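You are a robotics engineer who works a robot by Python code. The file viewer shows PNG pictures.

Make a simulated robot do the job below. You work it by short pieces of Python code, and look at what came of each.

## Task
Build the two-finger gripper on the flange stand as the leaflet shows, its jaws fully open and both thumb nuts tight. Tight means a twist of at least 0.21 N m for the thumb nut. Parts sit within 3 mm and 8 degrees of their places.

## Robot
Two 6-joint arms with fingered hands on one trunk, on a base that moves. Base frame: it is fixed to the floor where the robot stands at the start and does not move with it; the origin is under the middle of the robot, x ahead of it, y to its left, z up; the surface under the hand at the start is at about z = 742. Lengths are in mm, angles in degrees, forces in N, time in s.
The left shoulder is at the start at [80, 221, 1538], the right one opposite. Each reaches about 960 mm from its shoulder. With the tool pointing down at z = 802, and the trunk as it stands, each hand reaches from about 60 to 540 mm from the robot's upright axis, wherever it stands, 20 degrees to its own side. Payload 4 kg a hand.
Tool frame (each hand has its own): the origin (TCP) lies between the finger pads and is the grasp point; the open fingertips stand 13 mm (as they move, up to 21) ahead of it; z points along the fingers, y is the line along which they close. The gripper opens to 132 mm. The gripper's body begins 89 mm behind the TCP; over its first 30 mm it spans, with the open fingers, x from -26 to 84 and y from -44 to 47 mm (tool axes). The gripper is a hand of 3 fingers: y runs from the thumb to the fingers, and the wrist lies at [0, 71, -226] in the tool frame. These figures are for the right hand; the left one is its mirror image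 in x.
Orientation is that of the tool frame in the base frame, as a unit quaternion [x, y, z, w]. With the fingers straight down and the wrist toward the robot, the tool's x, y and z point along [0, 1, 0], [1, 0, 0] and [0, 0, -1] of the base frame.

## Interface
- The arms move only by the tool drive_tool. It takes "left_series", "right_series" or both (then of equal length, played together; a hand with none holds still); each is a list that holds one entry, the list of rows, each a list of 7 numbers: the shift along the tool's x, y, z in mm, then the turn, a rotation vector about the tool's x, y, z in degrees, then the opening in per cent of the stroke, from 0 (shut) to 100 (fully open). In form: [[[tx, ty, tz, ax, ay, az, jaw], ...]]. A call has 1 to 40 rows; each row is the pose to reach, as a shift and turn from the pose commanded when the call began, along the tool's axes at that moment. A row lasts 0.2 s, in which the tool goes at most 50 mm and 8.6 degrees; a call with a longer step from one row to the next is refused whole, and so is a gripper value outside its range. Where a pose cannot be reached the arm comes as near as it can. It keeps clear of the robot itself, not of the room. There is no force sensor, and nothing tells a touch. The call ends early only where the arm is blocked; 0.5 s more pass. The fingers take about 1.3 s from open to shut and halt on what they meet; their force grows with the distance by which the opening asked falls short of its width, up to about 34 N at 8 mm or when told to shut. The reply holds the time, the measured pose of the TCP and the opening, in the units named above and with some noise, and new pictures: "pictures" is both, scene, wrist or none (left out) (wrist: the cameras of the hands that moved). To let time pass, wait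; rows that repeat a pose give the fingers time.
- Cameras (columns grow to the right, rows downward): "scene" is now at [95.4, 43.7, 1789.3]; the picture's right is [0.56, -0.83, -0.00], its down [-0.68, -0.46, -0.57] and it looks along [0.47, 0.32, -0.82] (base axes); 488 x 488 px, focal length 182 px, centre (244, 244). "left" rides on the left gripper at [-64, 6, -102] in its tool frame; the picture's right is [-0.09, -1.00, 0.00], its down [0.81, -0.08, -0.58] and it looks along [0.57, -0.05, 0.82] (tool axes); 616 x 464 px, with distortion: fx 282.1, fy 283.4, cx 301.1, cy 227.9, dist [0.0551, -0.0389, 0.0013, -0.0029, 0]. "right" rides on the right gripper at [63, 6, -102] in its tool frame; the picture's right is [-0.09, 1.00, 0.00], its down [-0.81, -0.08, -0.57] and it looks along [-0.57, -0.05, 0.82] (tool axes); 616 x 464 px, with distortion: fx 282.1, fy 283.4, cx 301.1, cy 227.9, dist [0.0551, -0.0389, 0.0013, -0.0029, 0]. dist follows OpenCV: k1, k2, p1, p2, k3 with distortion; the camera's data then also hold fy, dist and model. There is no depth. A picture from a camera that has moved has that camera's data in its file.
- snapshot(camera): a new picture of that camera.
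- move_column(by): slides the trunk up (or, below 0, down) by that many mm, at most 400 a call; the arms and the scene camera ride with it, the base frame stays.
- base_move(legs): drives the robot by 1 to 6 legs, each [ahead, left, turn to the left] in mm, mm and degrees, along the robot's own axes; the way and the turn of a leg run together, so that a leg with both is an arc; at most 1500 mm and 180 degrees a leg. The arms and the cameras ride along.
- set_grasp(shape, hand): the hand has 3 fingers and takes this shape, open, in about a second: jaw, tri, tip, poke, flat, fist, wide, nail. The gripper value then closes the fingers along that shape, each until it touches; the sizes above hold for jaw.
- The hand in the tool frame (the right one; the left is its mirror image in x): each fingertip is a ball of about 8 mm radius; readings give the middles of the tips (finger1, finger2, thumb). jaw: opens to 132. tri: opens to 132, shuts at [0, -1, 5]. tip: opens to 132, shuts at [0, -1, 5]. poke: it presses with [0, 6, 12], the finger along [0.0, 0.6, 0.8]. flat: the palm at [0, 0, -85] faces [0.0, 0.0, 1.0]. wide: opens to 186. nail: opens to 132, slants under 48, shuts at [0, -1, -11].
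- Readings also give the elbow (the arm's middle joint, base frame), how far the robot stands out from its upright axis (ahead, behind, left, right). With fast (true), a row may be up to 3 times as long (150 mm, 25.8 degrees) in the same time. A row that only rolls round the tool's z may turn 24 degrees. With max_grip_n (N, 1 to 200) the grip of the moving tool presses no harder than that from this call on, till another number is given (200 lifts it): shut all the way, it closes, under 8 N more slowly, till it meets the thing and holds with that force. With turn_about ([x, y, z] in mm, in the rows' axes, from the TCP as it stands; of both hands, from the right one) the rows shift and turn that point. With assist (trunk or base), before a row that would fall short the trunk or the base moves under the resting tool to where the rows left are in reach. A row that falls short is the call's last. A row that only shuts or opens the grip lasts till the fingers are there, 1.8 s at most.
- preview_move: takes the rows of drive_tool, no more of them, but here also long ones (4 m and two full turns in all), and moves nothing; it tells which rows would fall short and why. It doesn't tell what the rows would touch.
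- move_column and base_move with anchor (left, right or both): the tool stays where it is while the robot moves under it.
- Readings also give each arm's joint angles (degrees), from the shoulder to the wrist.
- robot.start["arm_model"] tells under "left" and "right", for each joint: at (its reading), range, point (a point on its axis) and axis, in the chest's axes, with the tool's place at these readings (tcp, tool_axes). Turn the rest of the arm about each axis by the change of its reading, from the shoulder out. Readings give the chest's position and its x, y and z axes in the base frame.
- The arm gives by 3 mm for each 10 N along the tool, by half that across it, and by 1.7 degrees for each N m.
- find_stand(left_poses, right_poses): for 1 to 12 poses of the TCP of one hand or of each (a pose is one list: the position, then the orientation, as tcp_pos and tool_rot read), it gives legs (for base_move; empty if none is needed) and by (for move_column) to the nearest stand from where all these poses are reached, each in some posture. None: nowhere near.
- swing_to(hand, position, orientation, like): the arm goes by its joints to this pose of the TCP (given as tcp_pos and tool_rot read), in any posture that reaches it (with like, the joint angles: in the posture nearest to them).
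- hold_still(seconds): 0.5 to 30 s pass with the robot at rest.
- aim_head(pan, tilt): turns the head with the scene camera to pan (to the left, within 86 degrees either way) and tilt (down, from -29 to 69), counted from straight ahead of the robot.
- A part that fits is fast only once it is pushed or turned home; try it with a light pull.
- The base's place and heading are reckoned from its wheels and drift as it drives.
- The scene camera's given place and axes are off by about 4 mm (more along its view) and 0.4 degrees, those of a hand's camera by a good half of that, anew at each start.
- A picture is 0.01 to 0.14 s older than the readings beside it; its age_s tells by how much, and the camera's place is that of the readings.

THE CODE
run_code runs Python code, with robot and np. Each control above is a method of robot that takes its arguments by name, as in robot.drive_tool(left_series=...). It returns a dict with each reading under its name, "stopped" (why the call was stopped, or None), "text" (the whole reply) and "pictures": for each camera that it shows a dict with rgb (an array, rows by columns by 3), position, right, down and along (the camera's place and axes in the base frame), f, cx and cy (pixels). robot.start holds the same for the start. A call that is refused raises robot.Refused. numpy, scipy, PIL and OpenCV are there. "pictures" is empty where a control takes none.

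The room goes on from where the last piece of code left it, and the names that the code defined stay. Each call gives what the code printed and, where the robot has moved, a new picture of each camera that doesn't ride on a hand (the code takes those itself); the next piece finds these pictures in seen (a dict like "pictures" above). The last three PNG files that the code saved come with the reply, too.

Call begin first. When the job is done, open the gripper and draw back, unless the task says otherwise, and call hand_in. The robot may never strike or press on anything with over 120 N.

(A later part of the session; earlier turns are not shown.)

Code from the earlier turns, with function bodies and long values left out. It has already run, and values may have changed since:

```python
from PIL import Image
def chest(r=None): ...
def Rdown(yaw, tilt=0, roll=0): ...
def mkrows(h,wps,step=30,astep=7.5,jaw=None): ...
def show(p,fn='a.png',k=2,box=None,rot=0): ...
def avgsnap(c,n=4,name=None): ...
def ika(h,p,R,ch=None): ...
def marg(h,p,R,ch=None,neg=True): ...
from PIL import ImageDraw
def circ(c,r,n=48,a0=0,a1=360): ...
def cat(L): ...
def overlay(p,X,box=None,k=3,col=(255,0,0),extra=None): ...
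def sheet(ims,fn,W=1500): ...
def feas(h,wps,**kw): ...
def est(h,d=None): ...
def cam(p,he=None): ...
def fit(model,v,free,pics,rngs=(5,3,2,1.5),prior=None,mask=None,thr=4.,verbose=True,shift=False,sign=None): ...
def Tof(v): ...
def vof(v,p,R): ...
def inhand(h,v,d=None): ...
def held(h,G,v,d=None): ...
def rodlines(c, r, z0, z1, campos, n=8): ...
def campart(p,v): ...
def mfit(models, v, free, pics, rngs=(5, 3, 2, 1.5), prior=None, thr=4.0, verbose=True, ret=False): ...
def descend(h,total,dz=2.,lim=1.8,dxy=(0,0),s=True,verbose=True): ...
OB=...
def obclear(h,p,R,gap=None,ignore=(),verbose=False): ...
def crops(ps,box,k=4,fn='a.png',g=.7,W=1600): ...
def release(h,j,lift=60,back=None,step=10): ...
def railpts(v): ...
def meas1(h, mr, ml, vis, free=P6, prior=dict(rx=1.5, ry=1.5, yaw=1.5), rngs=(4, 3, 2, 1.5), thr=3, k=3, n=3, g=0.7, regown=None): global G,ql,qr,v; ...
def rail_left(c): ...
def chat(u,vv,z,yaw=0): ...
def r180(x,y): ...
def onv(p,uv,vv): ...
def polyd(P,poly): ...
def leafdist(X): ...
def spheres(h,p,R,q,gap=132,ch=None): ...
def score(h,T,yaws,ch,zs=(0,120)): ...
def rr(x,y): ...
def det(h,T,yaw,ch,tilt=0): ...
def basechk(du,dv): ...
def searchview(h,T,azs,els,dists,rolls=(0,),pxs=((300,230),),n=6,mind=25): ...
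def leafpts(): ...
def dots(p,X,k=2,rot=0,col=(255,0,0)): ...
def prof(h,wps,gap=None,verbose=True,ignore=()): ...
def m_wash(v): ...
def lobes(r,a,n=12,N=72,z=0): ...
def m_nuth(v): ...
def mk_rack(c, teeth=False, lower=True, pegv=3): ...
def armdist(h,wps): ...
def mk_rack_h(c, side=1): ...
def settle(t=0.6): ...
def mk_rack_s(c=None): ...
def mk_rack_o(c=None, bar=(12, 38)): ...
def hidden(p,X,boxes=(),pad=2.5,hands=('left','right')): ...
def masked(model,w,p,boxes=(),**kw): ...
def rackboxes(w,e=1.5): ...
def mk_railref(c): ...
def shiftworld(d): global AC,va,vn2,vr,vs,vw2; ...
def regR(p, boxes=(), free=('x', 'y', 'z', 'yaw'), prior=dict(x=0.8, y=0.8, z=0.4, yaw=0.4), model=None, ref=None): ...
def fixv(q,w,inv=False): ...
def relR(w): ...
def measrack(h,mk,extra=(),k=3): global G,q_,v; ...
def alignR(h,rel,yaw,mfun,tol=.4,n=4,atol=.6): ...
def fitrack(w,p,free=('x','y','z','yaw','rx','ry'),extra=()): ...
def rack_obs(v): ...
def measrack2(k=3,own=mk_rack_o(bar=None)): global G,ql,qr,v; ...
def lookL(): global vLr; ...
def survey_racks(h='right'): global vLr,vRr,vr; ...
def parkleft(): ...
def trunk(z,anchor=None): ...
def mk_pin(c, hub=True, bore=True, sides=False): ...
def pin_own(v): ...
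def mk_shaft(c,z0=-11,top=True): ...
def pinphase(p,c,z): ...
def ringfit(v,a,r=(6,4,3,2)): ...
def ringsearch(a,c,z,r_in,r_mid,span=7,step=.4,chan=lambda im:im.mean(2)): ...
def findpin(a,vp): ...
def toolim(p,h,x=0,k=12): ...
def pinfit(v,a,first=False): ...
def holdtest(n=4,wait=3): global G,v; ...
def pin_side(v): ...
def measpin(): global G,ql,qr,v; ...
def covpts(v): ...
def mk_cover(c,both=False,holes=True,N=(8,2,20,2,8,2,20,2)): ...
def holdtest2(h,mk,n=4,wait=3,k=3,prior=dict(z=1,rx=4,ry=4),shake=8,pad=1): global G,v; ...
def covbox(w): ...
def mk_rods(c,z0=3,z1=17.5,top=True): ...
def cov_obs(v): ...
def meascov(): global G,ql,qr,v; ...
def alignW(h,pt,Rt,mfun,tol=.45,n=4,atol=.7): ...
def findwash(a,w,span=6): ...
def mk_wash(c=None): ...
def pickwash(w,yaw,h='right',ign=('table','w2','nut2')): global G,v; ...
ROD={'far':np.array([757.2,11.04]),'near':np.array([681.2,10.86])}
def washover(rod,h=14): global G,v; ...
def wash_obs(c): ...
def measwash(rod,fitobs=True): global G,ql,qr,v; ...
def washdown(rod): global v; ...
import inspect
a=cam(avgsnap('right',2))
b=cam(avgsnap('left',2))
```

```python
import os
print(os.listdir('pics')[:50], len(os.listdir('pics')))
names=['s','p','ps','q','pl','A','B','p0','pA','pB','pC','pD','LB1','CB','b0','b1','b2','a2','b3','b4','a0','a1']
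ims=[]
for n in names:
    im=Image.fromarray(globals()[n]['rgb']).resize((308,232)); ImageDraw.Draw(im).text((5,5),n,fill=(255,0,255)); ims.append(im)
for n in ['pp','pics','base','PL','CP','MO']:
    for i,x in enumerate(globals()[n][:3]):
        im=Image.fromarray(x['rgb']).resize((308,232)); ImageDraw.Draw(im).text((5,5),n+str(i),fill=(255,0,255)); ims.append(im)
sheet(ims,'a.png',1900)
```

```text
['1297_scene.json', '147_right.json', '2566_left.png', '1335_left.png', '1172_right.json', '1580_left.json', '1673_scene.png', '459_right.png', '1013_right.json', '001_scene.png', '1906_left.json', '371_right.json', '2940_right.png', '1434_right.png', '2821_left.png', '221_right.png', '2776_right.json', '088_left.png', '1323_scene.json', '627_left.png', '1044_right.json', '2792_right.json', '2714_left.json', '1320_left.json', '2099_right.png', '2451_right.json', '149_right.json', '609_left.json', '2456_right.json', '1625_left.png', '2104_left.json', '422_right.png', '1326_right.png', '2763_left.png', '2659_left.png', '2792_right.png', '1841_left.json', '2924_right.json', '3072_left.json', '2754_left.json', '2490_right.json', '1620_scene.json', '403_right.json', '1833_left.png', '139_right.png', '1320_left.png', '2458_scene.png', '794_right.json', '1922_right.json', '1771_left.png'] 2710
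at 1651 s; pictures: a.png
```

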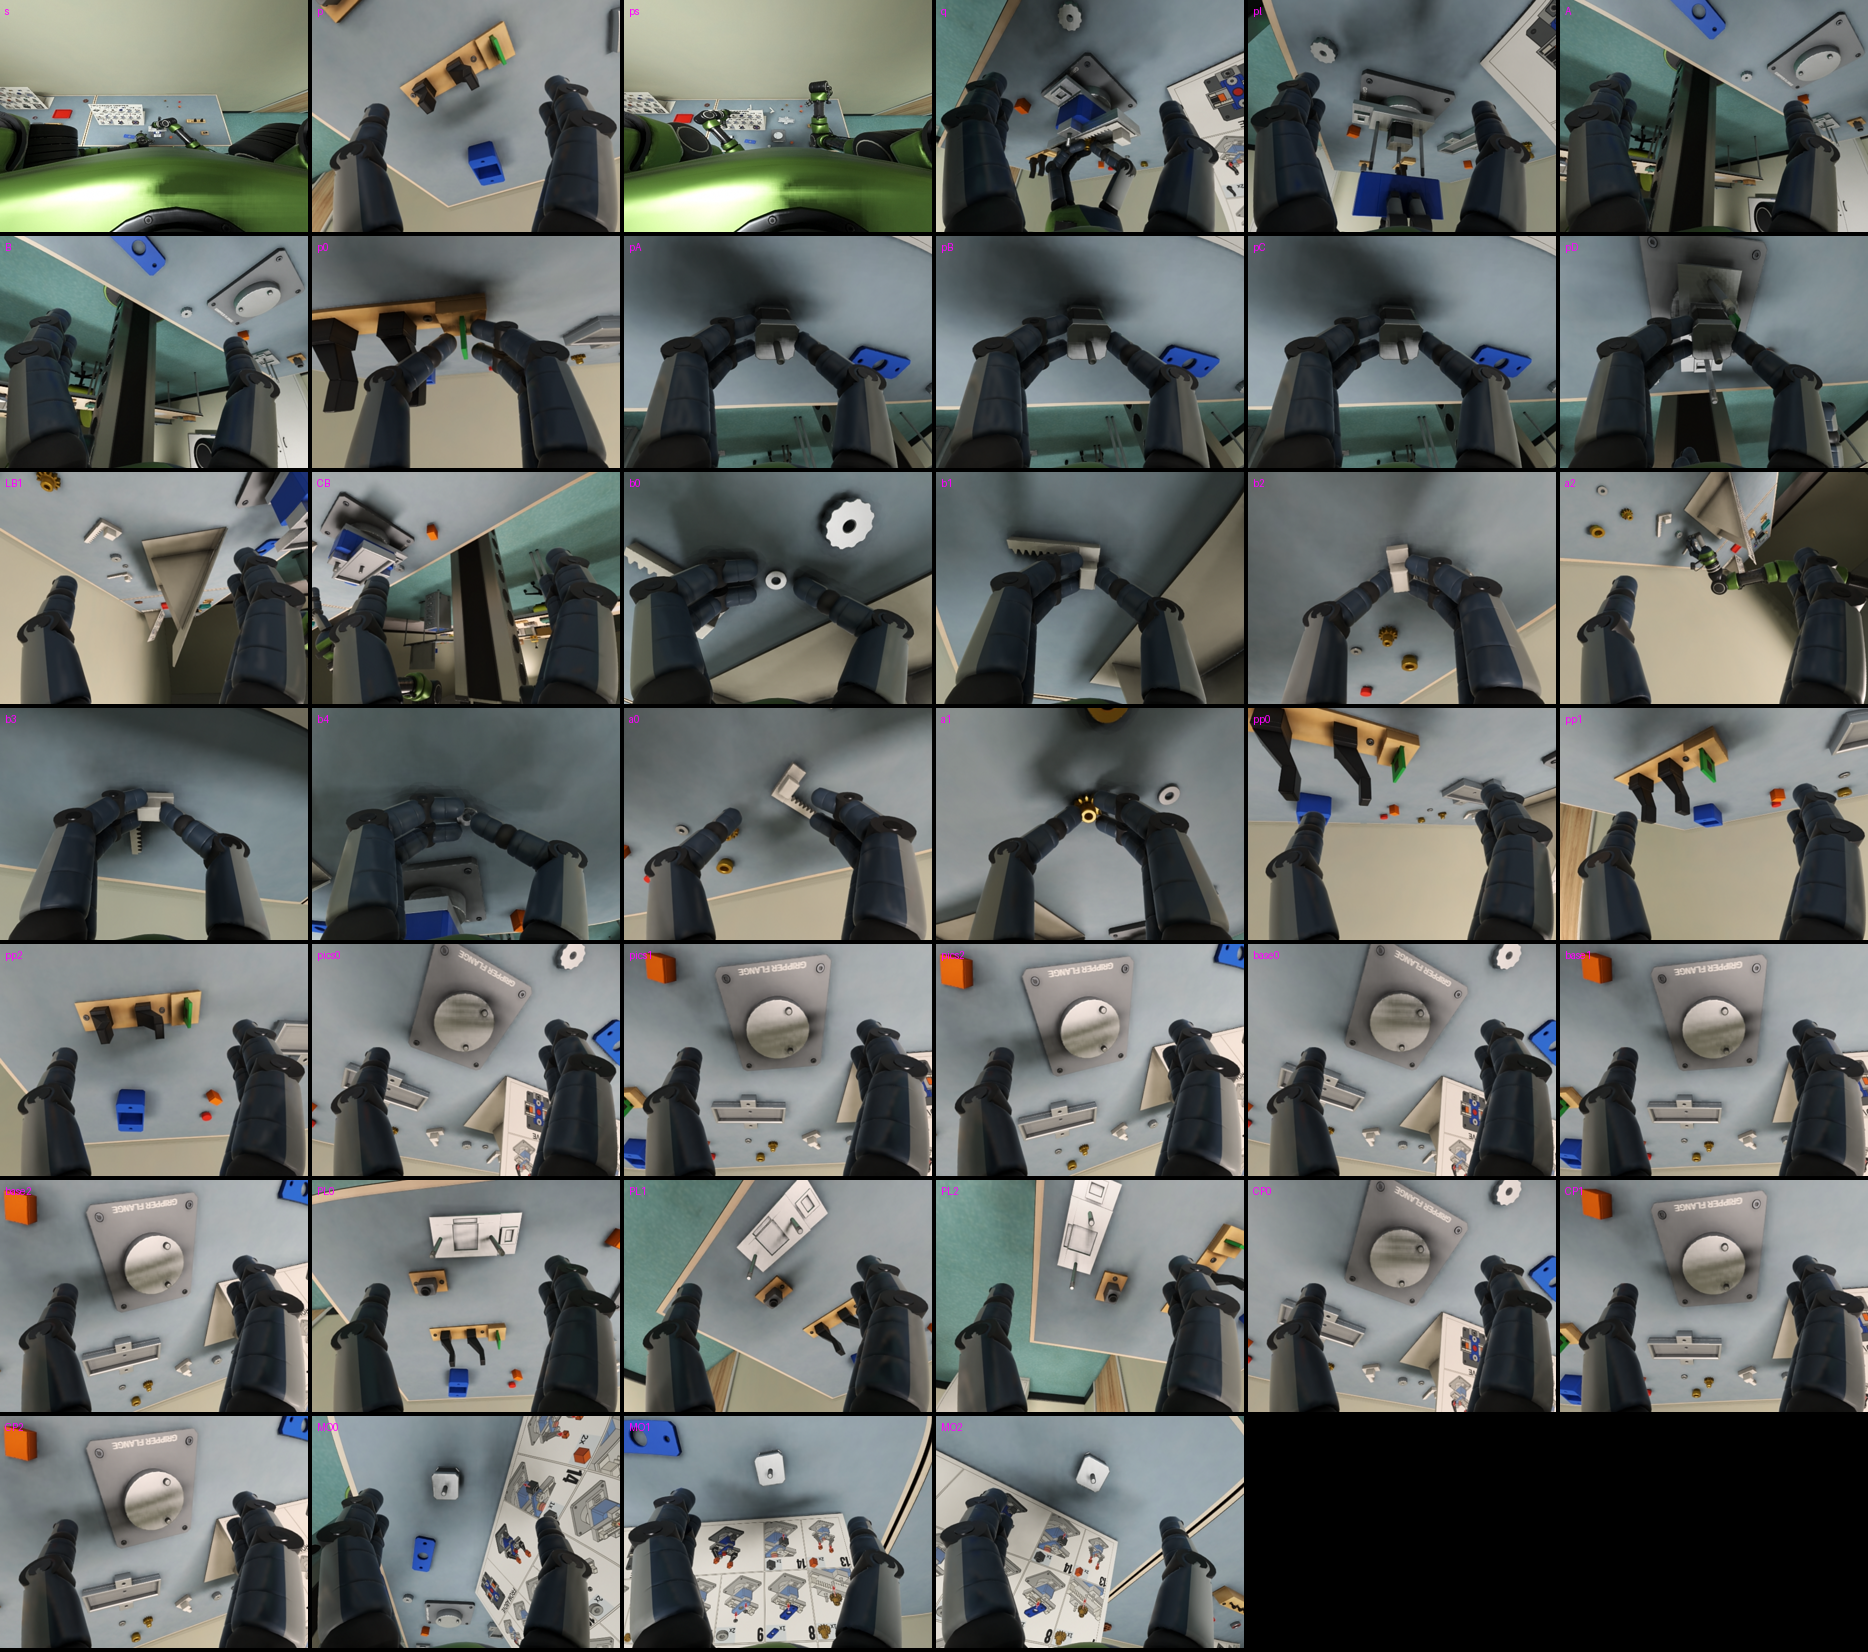

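```python
fs=sorted([f for f in os.listdir('pics') if f.endswith('left.png')],key=lambda f:int(f.split('_')[0]))
fs=[f for f in fs if int(f.split('_')[0])<140]
print(len(fs))
ims=[]
for f in fs[:48]:
    im=Image.open('pics/'+f).convert('RGB').resize((308,232)); ImageDraw.Draw(im).text((5,5),f,fill=(255,0,255)); ims.append(im)
sheet(ims,'a.png',1900)
```

```text
44
at 1651 s; pictures: a.png
```

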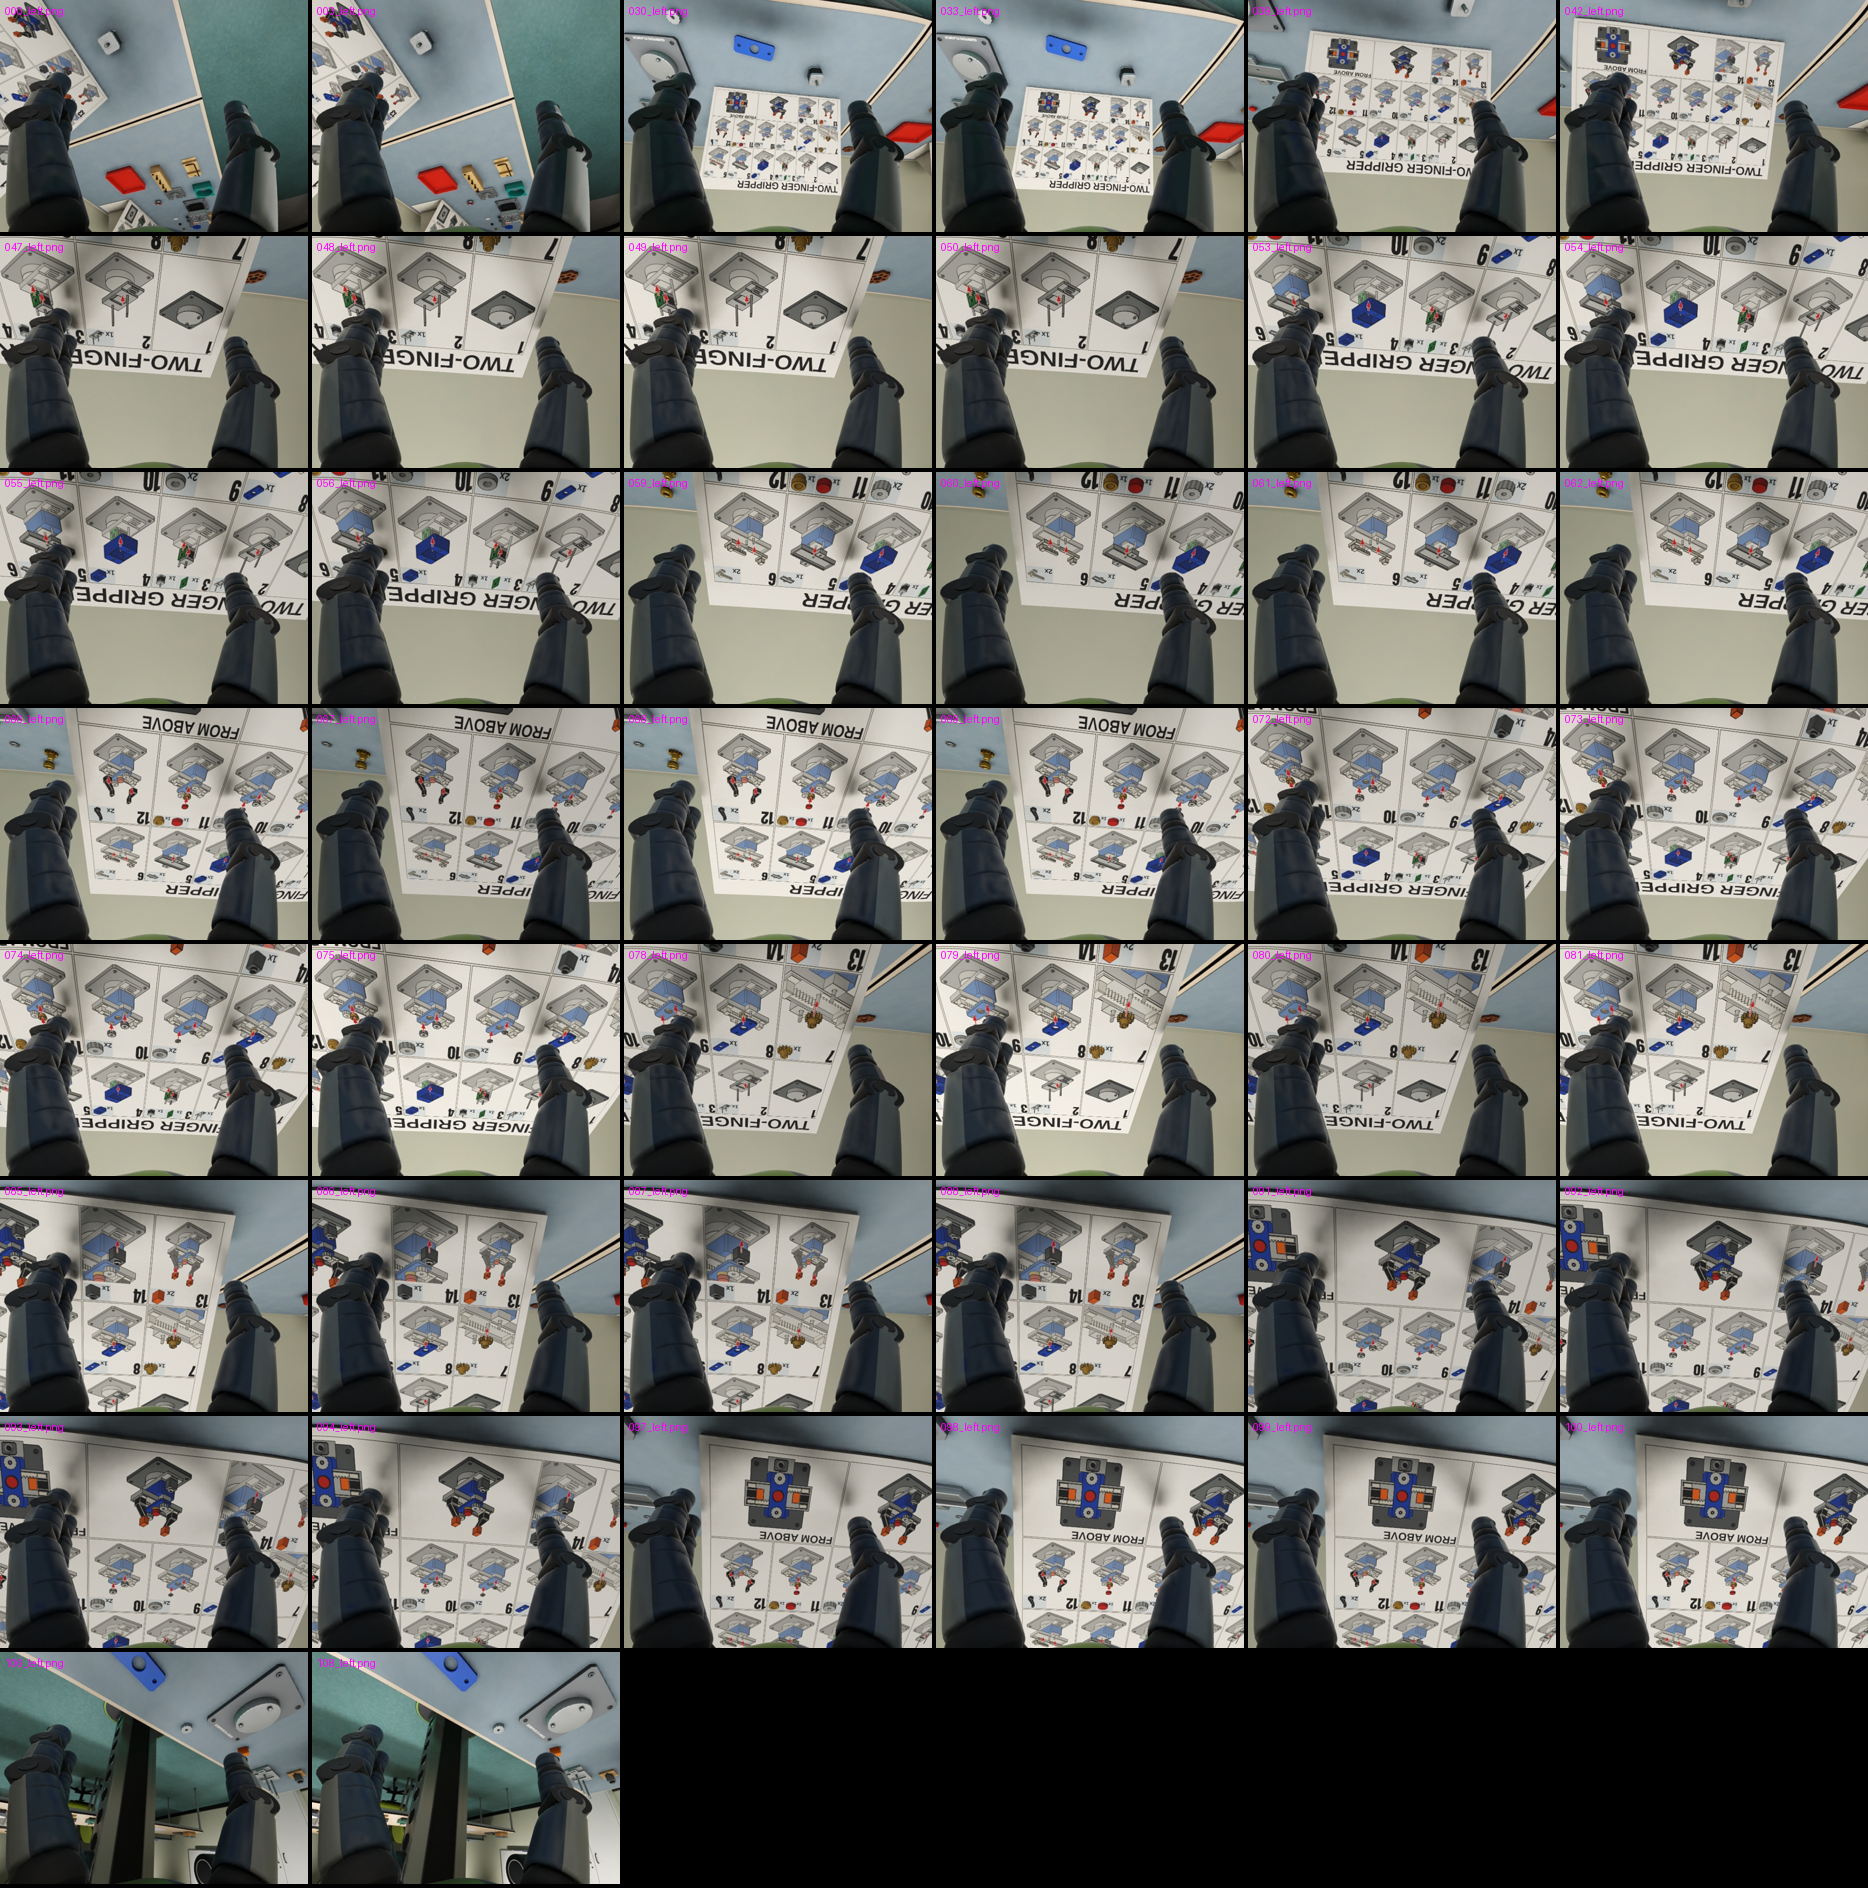

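```python
def avgf(ns): return np.mean([np.asarray(Image.open('pics/%03d_left.png'%n).convert('RGB'),float) for n in ns],0).astype(np.uint8)
def cr(im,box,k): 
    i=Image.fromarray(im).crop(box); return i.resize((i.width*k,i.height*k),Image.BICUBIC).rotate(180)
cr(avgf([72,73,74,75]),(60,40,440,250),5).save('a.png')
cr(avgf([66,67,68,69]),(160,40,480,250),6).save('b.png')
sheet([cr(avgf([85,86,87,88]),(140,40,480,260),4),cr(avgf([97,98,99,100]),(190,60,420,250),5)],'c.png',1900)
```

```text
at 1651 s; pictures: a.png, b.png, c.png
```

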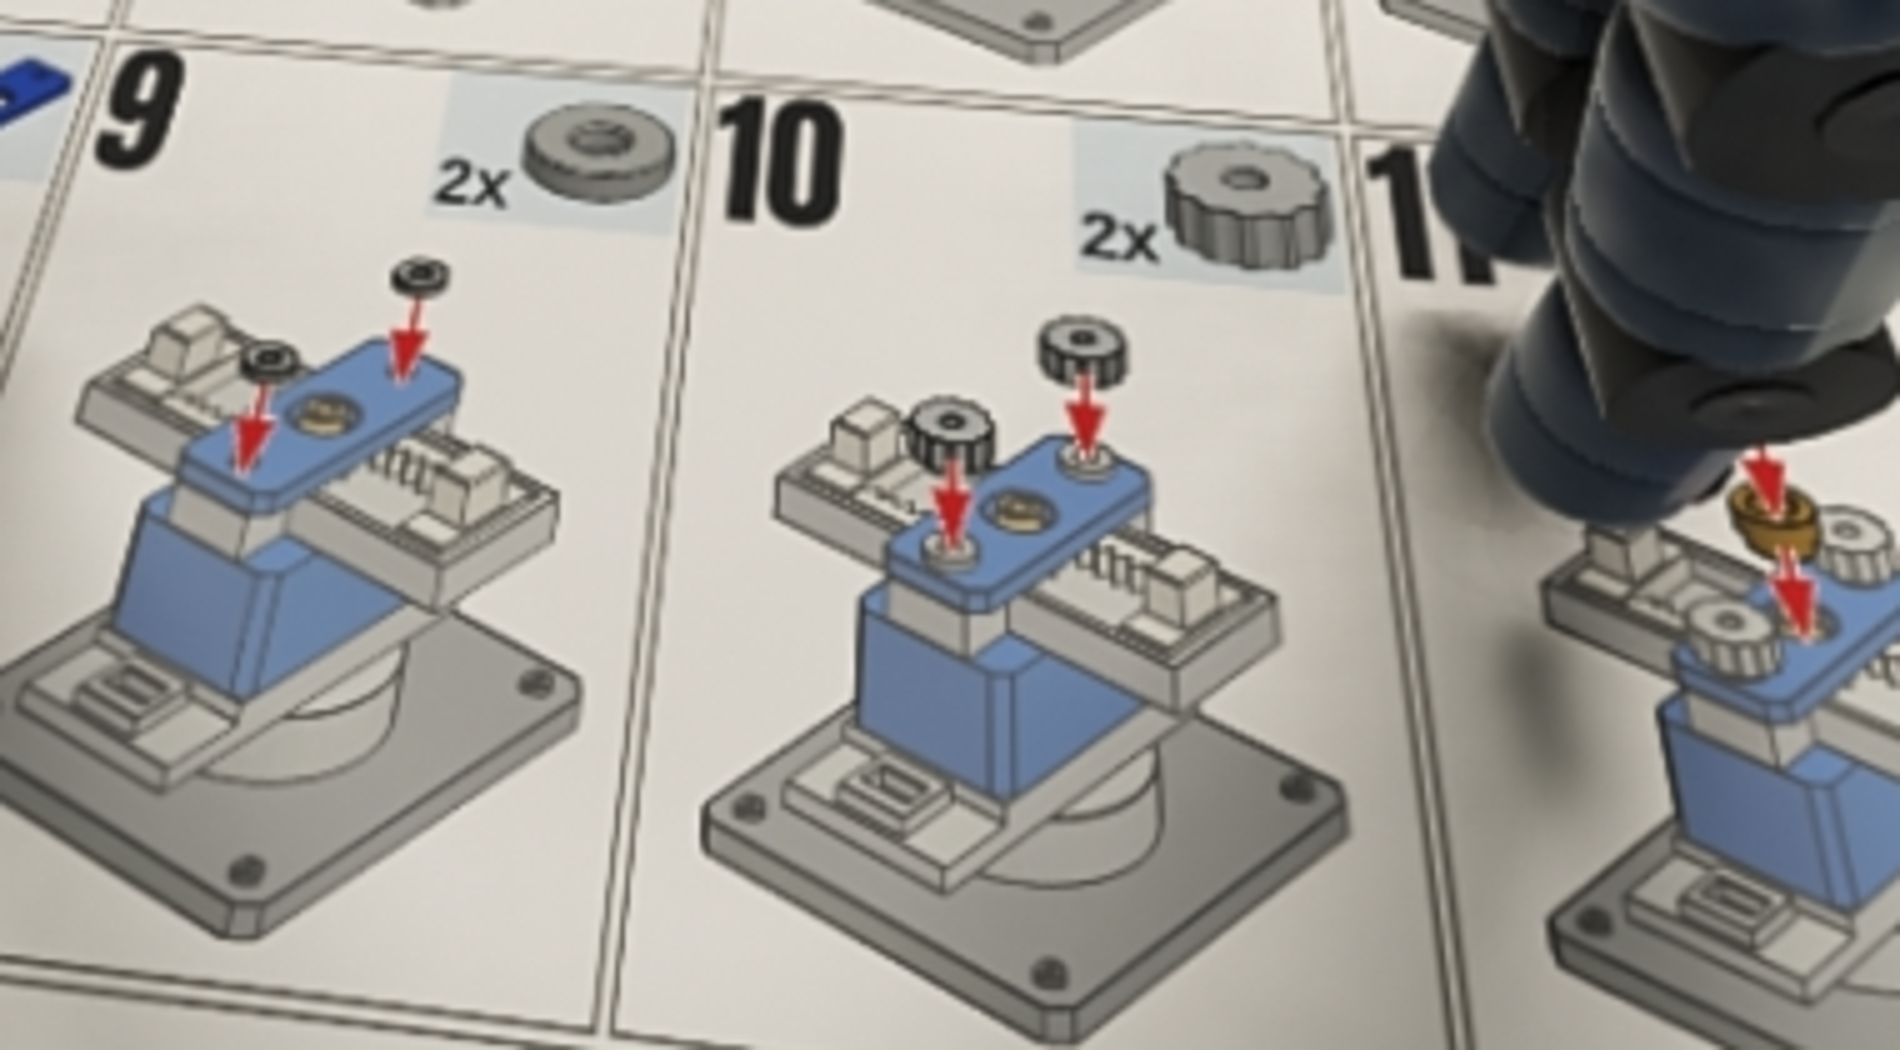

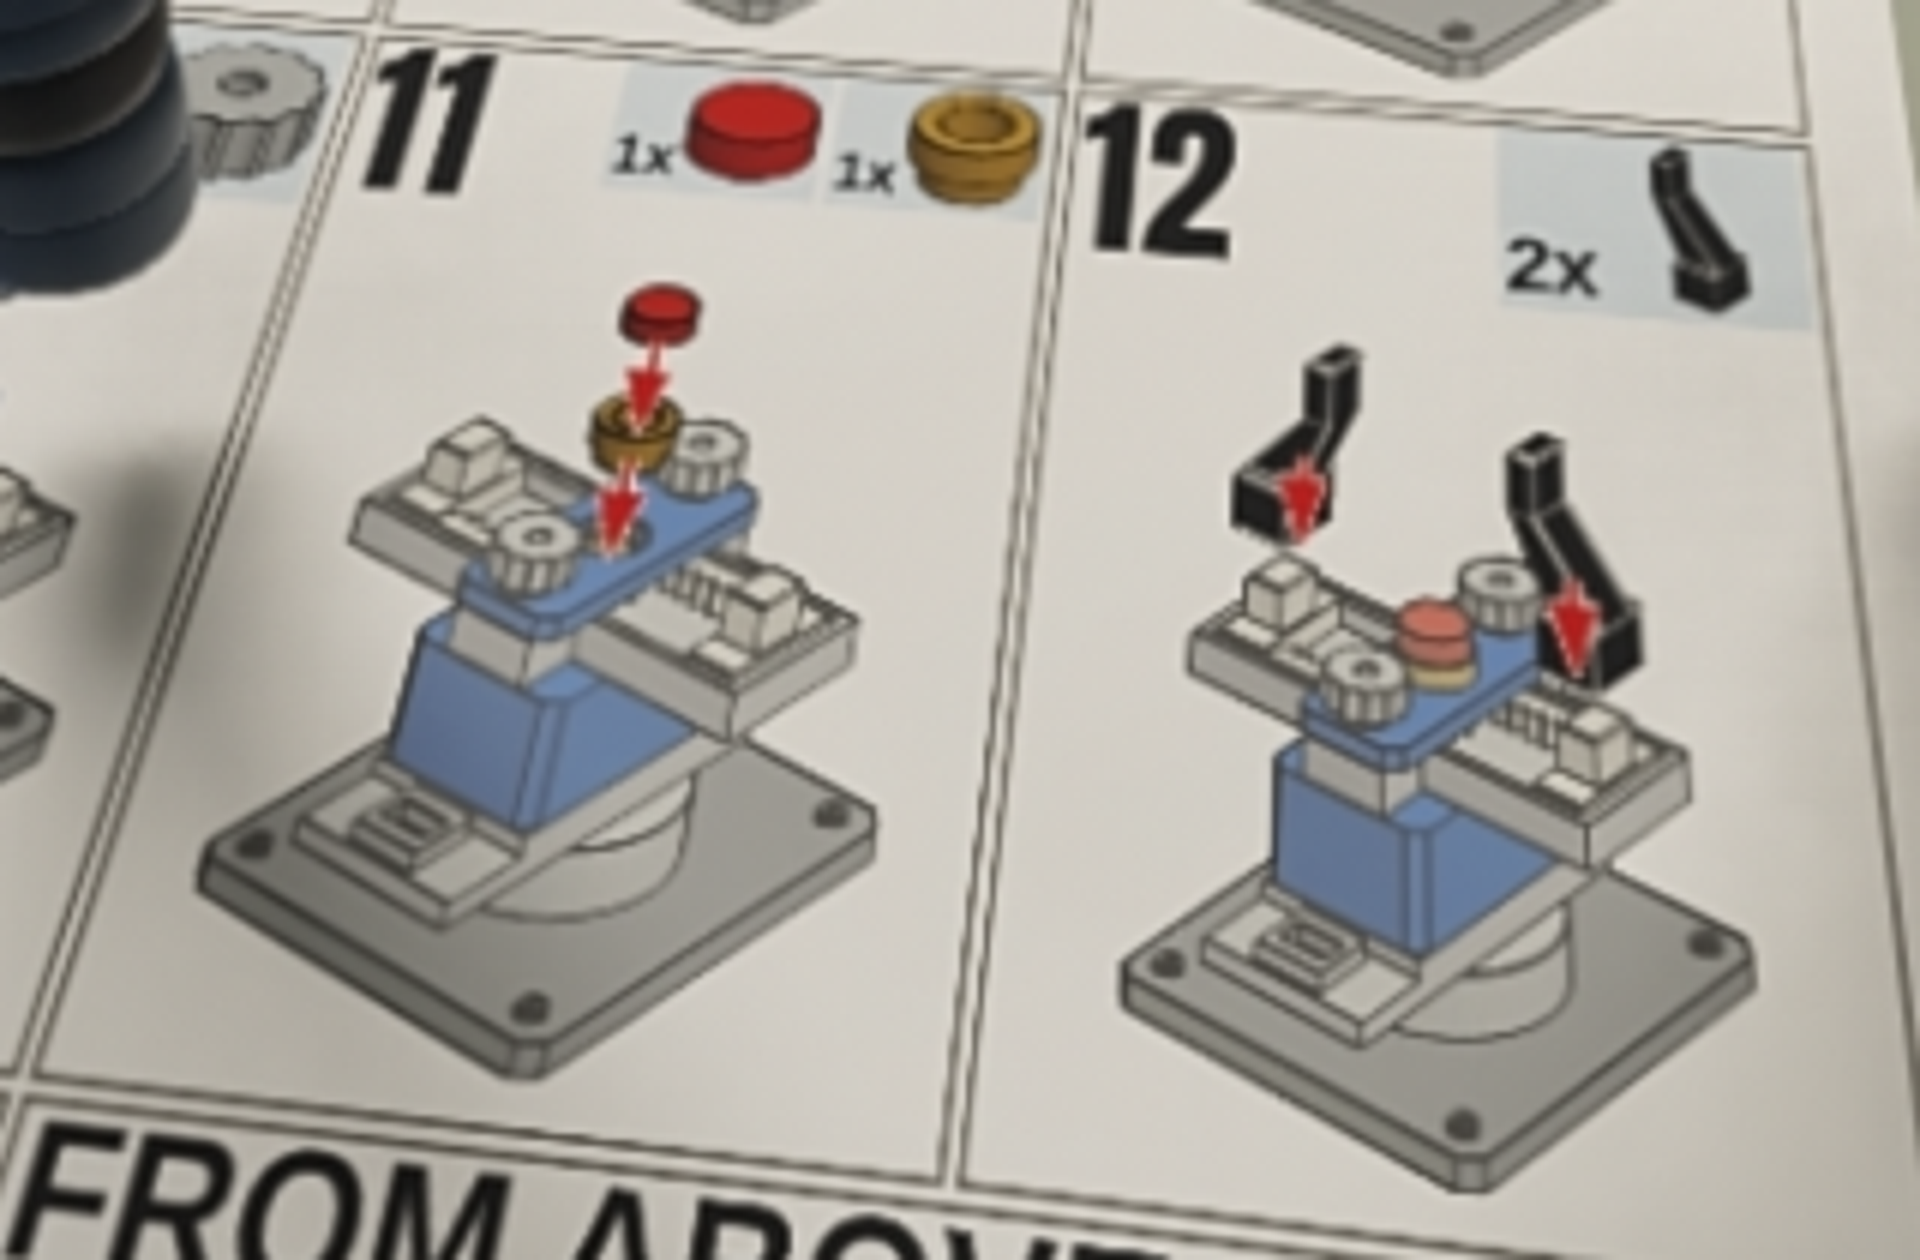

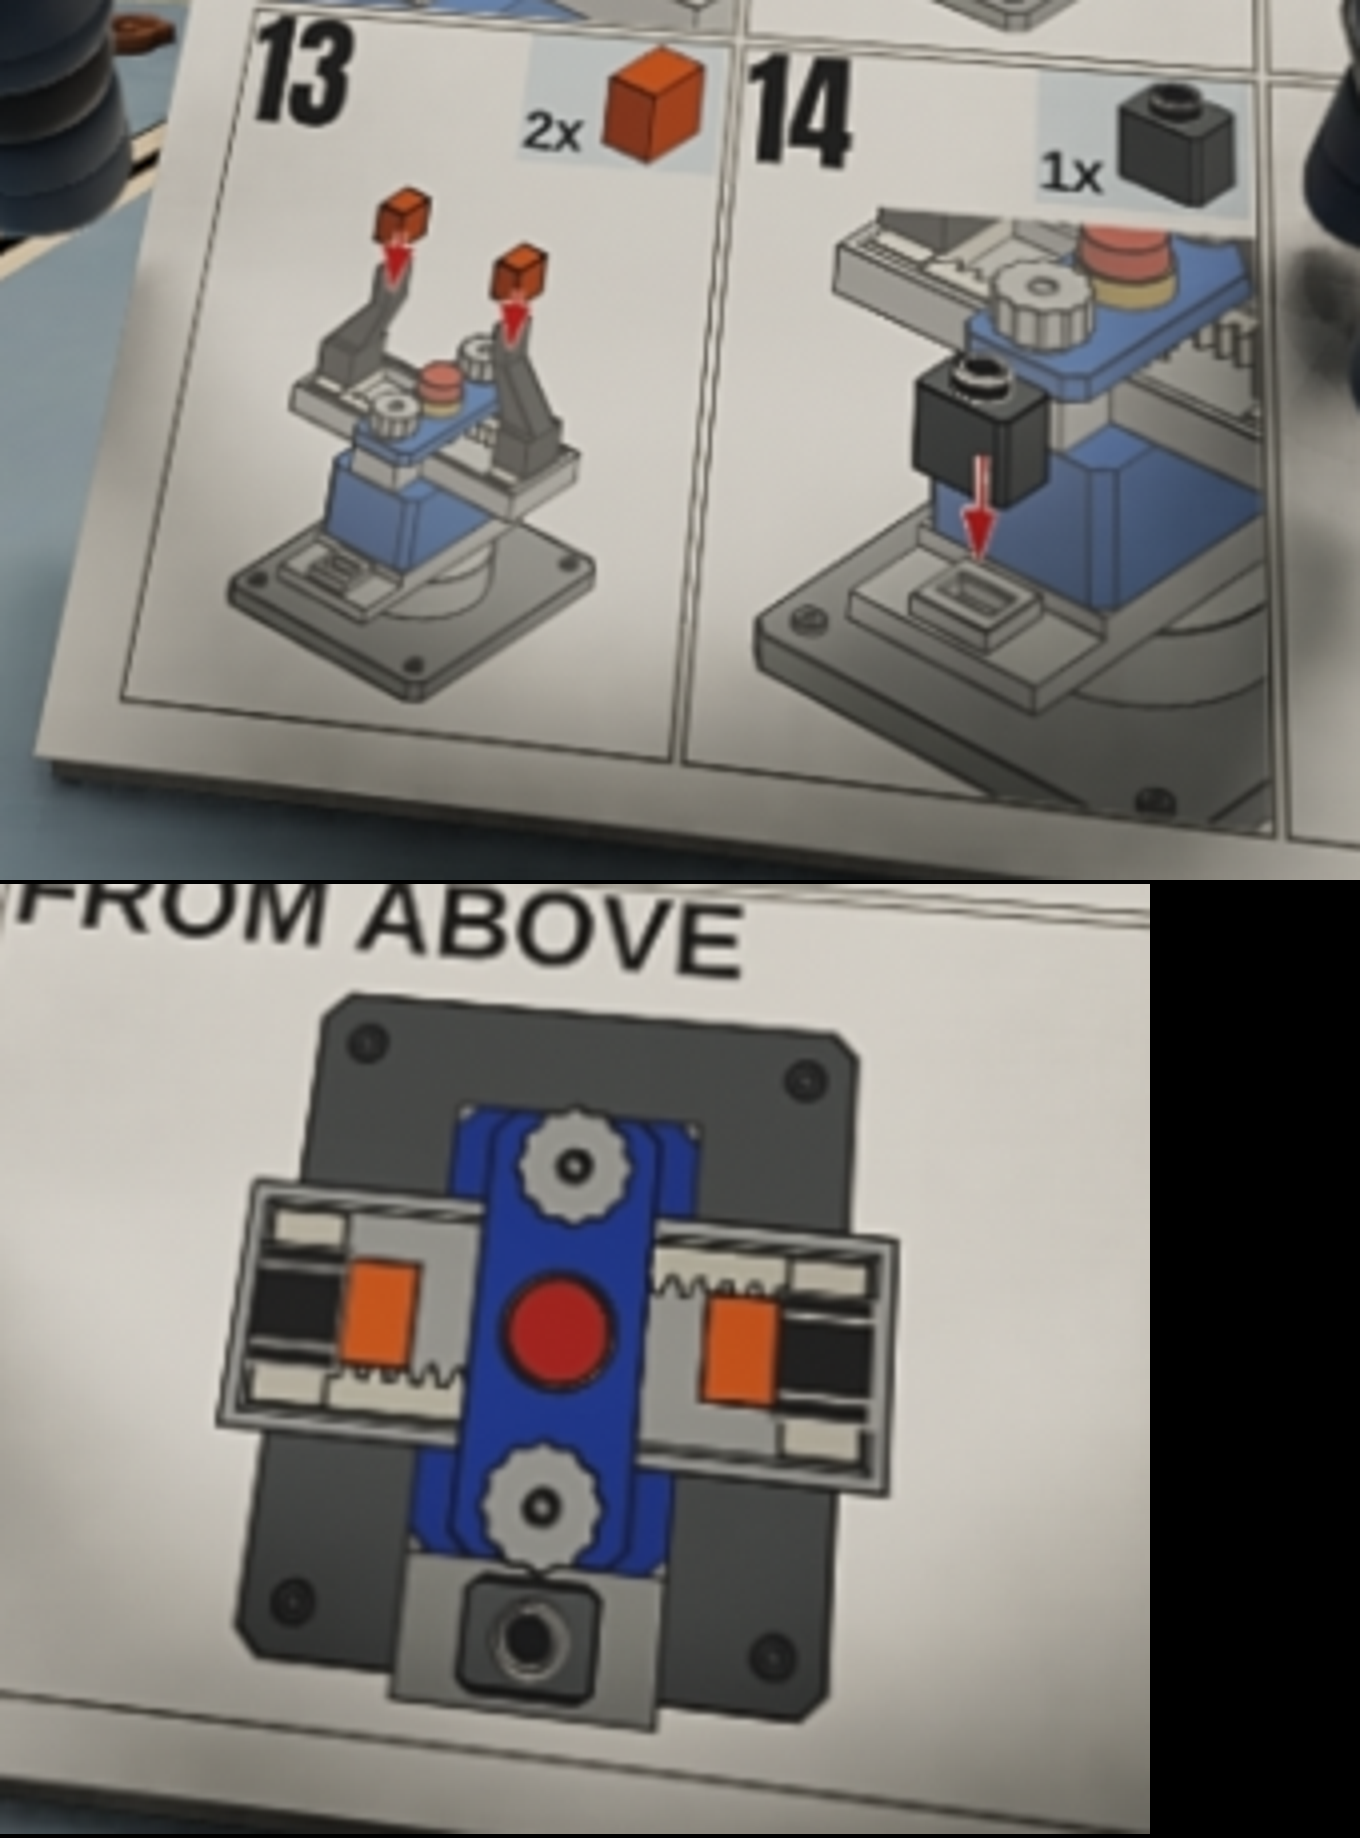

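```python
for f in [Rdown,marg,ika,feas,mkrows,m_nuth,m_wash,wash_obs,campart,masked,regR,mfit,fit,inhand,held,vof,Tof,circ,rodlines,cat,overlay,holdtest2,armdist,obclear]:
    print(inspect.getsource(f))
print(OB)
cz=chest()[0][2]
for h in ['right','left']:
  for rod in ROD.keys() if isinstance(ROD,dict) else range(2):
    for z in [1500,1550,1585]:
        out=[]
        for yaw in (range(210,420,15) if h=='right' else range(-60,160,15)):
            o=ika(h,np.r_[ROD[rod],850+cz-z],Rdown(yaw,0))
            o=[x for x in o if (x[1][6]>-60 if h=='right' else True)]
            m=max(o,key=lambda x:x[0]) if o else None
            out.append('%d:%s'%(yaw,'--' if m is None else '%d/%d/%d'%(m[0],m[1][5],m[1][6])))
        print(h,rod,z,' '.join(out))
```

```text
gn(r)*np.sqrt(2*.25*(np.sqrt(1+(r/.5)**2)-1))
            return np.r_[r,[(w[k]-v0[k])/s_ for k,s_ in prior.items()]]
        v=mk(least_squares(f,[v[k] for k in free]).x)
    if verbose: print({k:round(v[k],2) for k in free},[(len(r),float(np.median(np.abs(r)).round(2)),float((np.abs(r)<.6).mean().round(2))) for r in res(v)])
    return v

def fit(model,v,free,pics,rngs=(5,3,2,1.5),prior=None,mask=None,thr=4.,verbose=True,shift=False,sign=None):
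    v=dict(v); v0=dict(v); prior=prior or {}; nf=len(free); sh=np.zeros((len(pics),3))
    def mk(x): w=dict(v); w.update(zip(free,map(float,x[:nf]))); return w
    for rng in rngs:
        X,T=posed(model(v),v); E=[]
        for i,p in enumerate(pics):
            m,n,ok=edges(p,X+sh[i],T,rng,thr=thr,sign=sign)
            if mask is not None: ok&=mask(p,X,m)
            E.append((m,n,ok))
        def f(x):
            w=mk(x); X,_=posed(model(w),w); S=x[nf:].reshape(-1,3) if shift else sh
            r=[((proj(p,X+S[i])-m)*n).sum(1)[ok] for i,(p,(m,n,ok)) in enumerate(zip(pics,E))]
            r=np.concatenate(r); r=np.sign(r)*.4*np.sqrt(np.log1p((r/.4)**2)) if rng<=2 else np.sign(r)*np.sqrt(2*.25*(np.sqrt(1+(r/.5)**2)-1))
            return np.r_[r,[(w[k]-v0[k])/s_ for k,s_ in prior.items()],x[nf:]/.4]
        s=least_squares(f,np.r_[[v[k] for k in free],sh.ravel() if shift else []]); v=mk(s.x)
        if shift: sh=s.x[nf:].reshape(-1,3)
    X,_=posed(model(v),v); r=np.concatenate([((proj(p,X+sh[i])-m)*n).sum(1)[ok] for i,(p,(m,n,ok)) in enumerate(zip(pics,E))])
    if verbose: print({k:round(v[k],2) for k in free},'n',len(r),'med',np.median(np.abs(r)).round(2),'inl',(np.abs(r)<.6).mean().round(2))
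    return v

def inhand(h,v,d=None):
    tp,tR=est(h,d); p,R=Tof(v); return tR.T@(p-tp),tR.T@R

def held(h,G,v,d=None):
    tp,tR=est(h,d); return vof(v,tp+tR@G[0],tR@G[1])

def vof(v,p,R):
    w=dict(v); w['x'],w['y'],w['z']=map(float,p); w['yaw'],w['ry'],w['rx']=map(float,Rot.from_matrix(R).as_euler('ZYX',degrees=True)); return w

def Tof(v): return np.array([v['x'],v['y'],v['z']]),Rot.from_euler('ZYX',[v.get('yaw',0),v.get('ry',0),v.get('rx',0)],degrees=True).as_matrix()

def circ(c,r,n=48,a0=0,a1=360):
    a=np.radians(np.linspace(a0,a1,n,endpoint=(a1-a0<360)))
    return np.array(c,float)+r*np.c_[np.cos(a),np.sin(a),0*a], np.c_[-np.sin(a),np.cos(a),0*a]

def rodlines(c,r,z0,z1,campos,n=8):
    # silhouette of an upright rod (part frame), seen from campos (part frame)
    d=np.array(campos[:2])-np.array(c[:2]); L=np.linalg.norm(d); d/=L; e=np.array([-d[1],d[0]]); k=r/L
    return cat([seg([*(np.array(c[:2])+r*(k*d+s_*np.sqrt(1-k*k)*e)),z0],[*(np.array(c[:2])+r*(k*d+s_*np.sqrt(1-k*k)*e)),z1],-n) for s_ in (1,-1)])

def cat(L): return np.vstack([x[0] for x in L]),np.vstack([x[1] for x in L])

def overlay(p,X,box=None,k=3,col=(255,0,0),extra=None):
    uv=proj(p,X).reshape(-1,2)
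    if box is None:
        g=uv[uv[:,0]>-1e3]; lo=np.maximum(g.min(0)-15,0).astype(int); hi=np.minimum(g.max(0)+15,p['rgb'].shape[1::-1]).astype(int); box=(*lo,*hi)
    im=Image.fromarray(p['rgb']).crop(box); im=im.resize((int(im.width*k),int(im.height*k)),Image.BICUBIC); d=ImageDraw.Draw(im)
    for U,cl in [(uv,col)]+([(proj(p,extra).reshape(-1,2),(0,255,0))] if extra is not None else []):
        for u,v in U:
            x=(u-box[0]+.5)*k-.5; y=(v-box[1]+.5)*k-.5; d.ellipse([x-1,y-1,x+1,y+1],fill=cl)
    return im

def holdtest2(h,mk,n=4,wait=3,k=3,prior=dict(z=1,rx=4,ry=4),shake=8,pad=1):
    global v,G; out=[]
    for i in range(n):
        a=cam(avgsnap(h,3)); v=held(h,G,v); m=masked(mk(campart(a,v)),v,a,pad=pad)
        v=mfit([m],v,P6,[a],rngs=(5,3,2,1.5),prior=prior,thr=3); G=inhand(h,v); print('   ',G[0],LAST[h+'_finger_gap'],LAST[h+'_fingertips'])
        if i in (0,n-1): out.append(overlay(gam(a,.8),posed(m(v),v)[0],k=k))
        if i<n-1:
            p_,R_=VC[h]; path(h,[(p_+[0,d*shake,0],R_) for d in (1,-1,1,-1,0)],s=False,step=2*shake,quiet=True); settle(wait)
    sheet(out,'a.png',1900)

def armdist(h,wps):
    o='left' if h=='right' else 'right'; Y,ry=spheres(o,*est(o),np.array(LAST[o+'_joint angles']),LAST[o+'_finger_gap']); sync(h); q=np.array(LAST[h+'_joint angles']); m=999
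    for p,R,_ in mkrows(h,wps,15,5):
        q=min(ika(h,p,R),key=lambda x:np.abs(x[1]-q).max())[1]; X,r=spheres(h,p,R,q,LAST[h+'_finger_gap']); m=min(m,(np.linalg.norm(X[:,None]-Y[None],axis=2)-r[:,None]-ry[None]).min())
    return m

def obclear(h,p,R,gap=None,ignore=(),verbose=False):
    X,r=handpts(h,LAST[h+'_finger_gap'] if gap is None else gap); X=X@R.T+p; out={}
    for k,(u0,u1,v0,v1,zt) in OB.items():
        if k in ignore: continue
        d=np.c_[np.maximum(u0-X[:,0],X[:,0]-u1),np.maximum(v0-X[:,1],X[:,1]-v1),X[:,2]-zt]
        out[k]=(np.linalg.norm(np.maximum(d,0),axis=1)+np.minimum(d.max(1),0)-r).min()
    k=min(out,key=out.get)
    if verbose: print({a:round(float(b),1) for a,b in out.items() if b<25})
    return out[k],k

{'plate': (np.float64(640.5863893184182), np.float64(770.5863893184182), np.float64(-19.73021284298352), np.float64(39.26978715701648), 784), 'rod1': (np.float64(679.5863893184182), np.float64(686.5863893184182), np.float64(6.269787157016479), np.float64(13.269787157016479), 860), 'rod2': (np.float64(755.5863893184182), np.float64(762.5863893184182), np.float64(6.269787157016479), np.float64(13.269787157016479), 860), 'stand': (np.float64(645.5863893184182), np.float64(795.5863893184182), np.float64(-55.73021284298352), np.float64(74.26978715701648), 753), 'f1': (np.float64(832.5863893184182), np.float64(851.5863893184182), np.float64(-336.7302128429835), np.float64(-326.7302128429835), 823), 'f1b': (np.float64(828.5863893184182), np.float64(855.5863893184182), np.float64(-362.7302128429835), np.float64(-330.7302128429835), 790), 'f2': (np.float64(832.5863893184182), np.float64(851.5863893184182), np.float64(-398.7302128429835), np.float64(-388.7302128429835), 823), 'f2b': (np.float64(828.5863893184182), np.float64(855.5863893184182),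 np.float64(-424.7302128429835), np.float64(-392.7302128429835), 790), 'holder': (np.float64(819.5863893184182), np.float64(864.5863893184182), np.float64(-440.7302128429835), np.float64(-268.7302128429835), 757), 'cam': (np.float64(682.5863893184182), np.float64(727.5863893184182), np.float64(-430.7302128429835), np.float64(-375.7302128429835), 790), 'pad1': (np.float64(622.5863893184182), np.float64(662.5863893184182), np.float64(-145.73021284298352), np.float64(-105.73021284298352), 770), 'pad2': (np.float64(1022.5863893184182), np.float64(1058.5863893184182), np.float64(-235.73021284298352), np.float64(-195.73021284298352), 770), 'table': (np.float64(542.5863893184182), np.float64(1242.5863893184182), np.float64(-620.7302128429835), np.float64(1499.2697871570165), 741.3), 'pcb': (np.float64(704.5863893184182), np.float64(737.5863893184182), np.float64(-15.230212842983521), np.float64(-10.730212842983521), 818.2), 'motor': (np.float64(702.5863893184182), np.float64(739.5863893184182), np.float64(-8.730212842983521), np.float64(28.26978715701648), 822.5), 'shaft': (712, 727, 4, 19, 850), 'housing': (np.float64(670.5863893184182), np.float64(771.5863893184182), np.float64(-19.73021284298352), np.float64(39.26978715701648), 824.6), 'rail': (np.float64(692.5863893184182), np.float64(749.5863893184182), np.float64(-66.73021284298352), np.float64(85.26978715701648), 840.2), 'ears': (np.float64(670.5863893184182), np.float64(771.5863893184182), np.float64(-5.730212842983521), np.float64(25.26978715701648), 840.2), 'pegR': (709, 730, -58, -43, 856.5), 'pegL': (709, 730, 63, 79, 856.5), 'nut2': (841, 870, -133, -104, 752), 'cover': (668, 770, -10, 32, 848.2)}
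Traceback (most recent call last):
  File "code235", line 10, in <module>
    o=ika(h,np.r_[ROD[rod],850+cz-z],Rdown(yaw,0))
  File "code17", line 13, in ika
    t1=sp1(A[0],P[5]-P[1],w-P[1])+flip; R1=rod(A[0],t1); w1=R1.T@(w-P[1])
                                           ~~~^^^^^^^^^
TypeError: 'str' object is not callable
at 1651 s; pictures: none, as the robot has not moved
```

```python
import linecache,re
def rod(a,t):
    K=np.array([[0,-a[2],a[1]],[a[2],0,-a[0]],[-a[1],a[0],0]]); return np.eye(3)+np.sin(t)*K+(1-np.cos(t))*K@K
print(ROD)
def sweepchk(h,xy,zt,yaws,zs=(1500,1550,1585),tilt=0,lo=-180,hi=180):
    cz=chest()[0][2]
    for z in zs:
        out=[]
        for yaw in yaws:
            o=[x for x in ika(h,np.r_[xy,zt+cz-z],Rdown(yaw,tilt)) if lo<x[1][6]<hi]
            m=max(o,key=lambda x:x[0]) if o else None
            out.append('%d:%s'%(yaw,'--' if m is None else '%d/%d/%d'%(m[0],m[1][5],m[1][6])))
        print(h,np.round(xy),z,' '.join(out))
for k_ in ROD:
    sweepchk('right',ROD[k_],850,range(210,450,15))
    sweepchk('left',ROD[k_],850,range(-90,160,15))
```

```text
{'far': array([757.1,  11.6]), 'near': array([681.2,  11.1])}
right [757.  12.] 1500 210:6/-48/-165 225:3/-47/168 240:27/-52/144 255:44/-61/125 270:43/-71/110 285:33/-81/97 300:23/91/-93 315:14/100/-105 330:6/108/-116 345:0/115/-128 360:-6/121/-141 375:-9/124/-156 390:-12/127/-171 405:-12/127/173 420:-10/125/157 435:-6/121/143
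right [757.  12.] 1550 210:8/-39/-163 225:5/-39/166 240:31/-45/140 255:51/-54/120 270:50/-64/104 285:40/-74/92 300:30/-84/80 315:21/93/-110 330:13/101/-121 345:7/107/-133 360:2/112/-145 375:-1/-116/21 390:-3/-118/7 405:-3/-118/-6 420:-1/-116/-19 435:1/113/147
right [757.  12.] 1585 210:10/-34/-161 225:6/-33/165 240:35/-39/136 255:54/-49/116 270:55/-59/100 285:44/-70/87 300:35/-79/76 315:26/-88/65 330:19/-95/54 345:13/-101/43 360:8/-106/31 375:5/-109/19 390:3/-111/7 405:3/-111/-5 420:5/-109/-18 435:8/-106/-30
left [757.  12.] 1500 -90:-1/-116/-46 -75:-6/-121/-33 -60:-10/-125/-18 -45:-11/-126/-3 -30:-11/-126/12 -15:-8/-123/27 0:-4/-119/41 15:1/-113/54 30:8/-106/66 45:17/-97/77 60:26/-88/89 75:36/-78/100 90:46/-68/114 105:41/-58/130 120:21/-51/150 135:-2/-47/174 150:11/-49/-160
left [757.  12.] 1550 -90:6/-108/-42 -75:1/-113/-29 -60:-1/-116/-16 -45:-2/-117/-2 -30:-2/-117/10 -15:0/-114/24 0:4/-110/37 15:9/-105/49 30:16/-98/61 45:23/-91/72 60:33/-81/83 75:42/-72/95 90:53/-61/108 105:46/-51/125 120:25/-43/146 135:-1/-39/173 150:14/-41/-157
left [757.  12.] 1585 -90:12/-102/-39 -75:8/-106/-27 -60:5/-109/-15 -45:4/-110/-2 -30:5/-109/9 -15:6/-108/22 0:10/-104/34 15:15/-99/45 30:21/-93/57 45:29/-85/68 60:37/-77/79 75:47/-67/91 90:57/-57/104 105:51/-46/120 120:28/-37/143 135:-1/-33/173 150:16/-35/-155
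right [681.  11.] 1500 210:24/-49/-147 225:-2/-44/-174 240:14/-46/157 255:37/-54/134 270:38/-64/116 285:39/-75/102 300:29/-85/90 315:19/95/-100 330:10/104/-111 345:2/112/-122 360:-3/118/-134 375:-8/123/-147 390:-11/126/-161 405:-13/-128/3 420:-12/127/167 435:-10/125/153
right [681.  11.] 1550 210:28/-41/-143 225:-1/-36/-173 240:17/-39/154 255:42/-47/129 270:45/-57/111 285:46/-68/97 300:35/-79/85 315:25/-89/74 330:17/97/-116 345:10/104/-127 360:4/110/-138 375:0/115/-150 390:-3/-118/16 405:-4/-119/2 420:-4/-119/-10 435:-1/116/155
right [681.  11.] 1585 210:32/-36/-139 225:0/-31/-172 240:20/-33/151 255:45/-42/125 270:47/-53/106 285:49/-64/93 300:39/-75/81 315:30/-84/70 330:22/-92/60 345:15/-99/49 360:9/-105/38 375:5/-109/27 390:2/-112/14 405:1/-113/2 420:2/-112/-9 435:4/-110/-22
left [681.  11.] 1500 -90:-6/-121/-37 -75:-10/-125/-23 -60:-12/-127/-8 -45:-12/-127/6 -30:-10/-125/21 -15:-7/-122/36 0:-1/-116/49 15:5/-109/61 30:13/-101/72 45:22/-92/83 60:32/-82/94 75:42/-72/107 90:40/-61/121 105:31/-52/140 120:7/-46/164 135:4/-46/-167 150:28/-51/-143
left [681.  11.] 1550 -90:1/-113/-33 -75:-2/-117/-21 -60:-4/-119/-7 -45:-4/-119/6 -30:-2/-117/19 -15:0/-114/32 0:5/-109/44 15:12/-102/56 30:19/-95/67 45:28/-86/78 60:38/-76/89 75:49/-65/101 90:48/-55/116 105:35/-45/136 120:9/-38/162 135:5/-38/-166 150:33/-44/-138
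left [681.  11.] 1585 -90:7/-107/-31 -75:4/-110/-19 -60:2/-112/-7 -45:2/-112/5 -30:3/-111/18 -15:6/-108/30 0:11/-103/41 15:17/-97/52 30:24/-90/63 45:33/-81/74 60:42/-72/85 75:52/-61/97 90:50/-50/112 105:39/-40/132 120:11/-33/160 135:7/-32/-164 150:37/-39/-134
at 1651 s; pictures: none, as the robot has not moved
```

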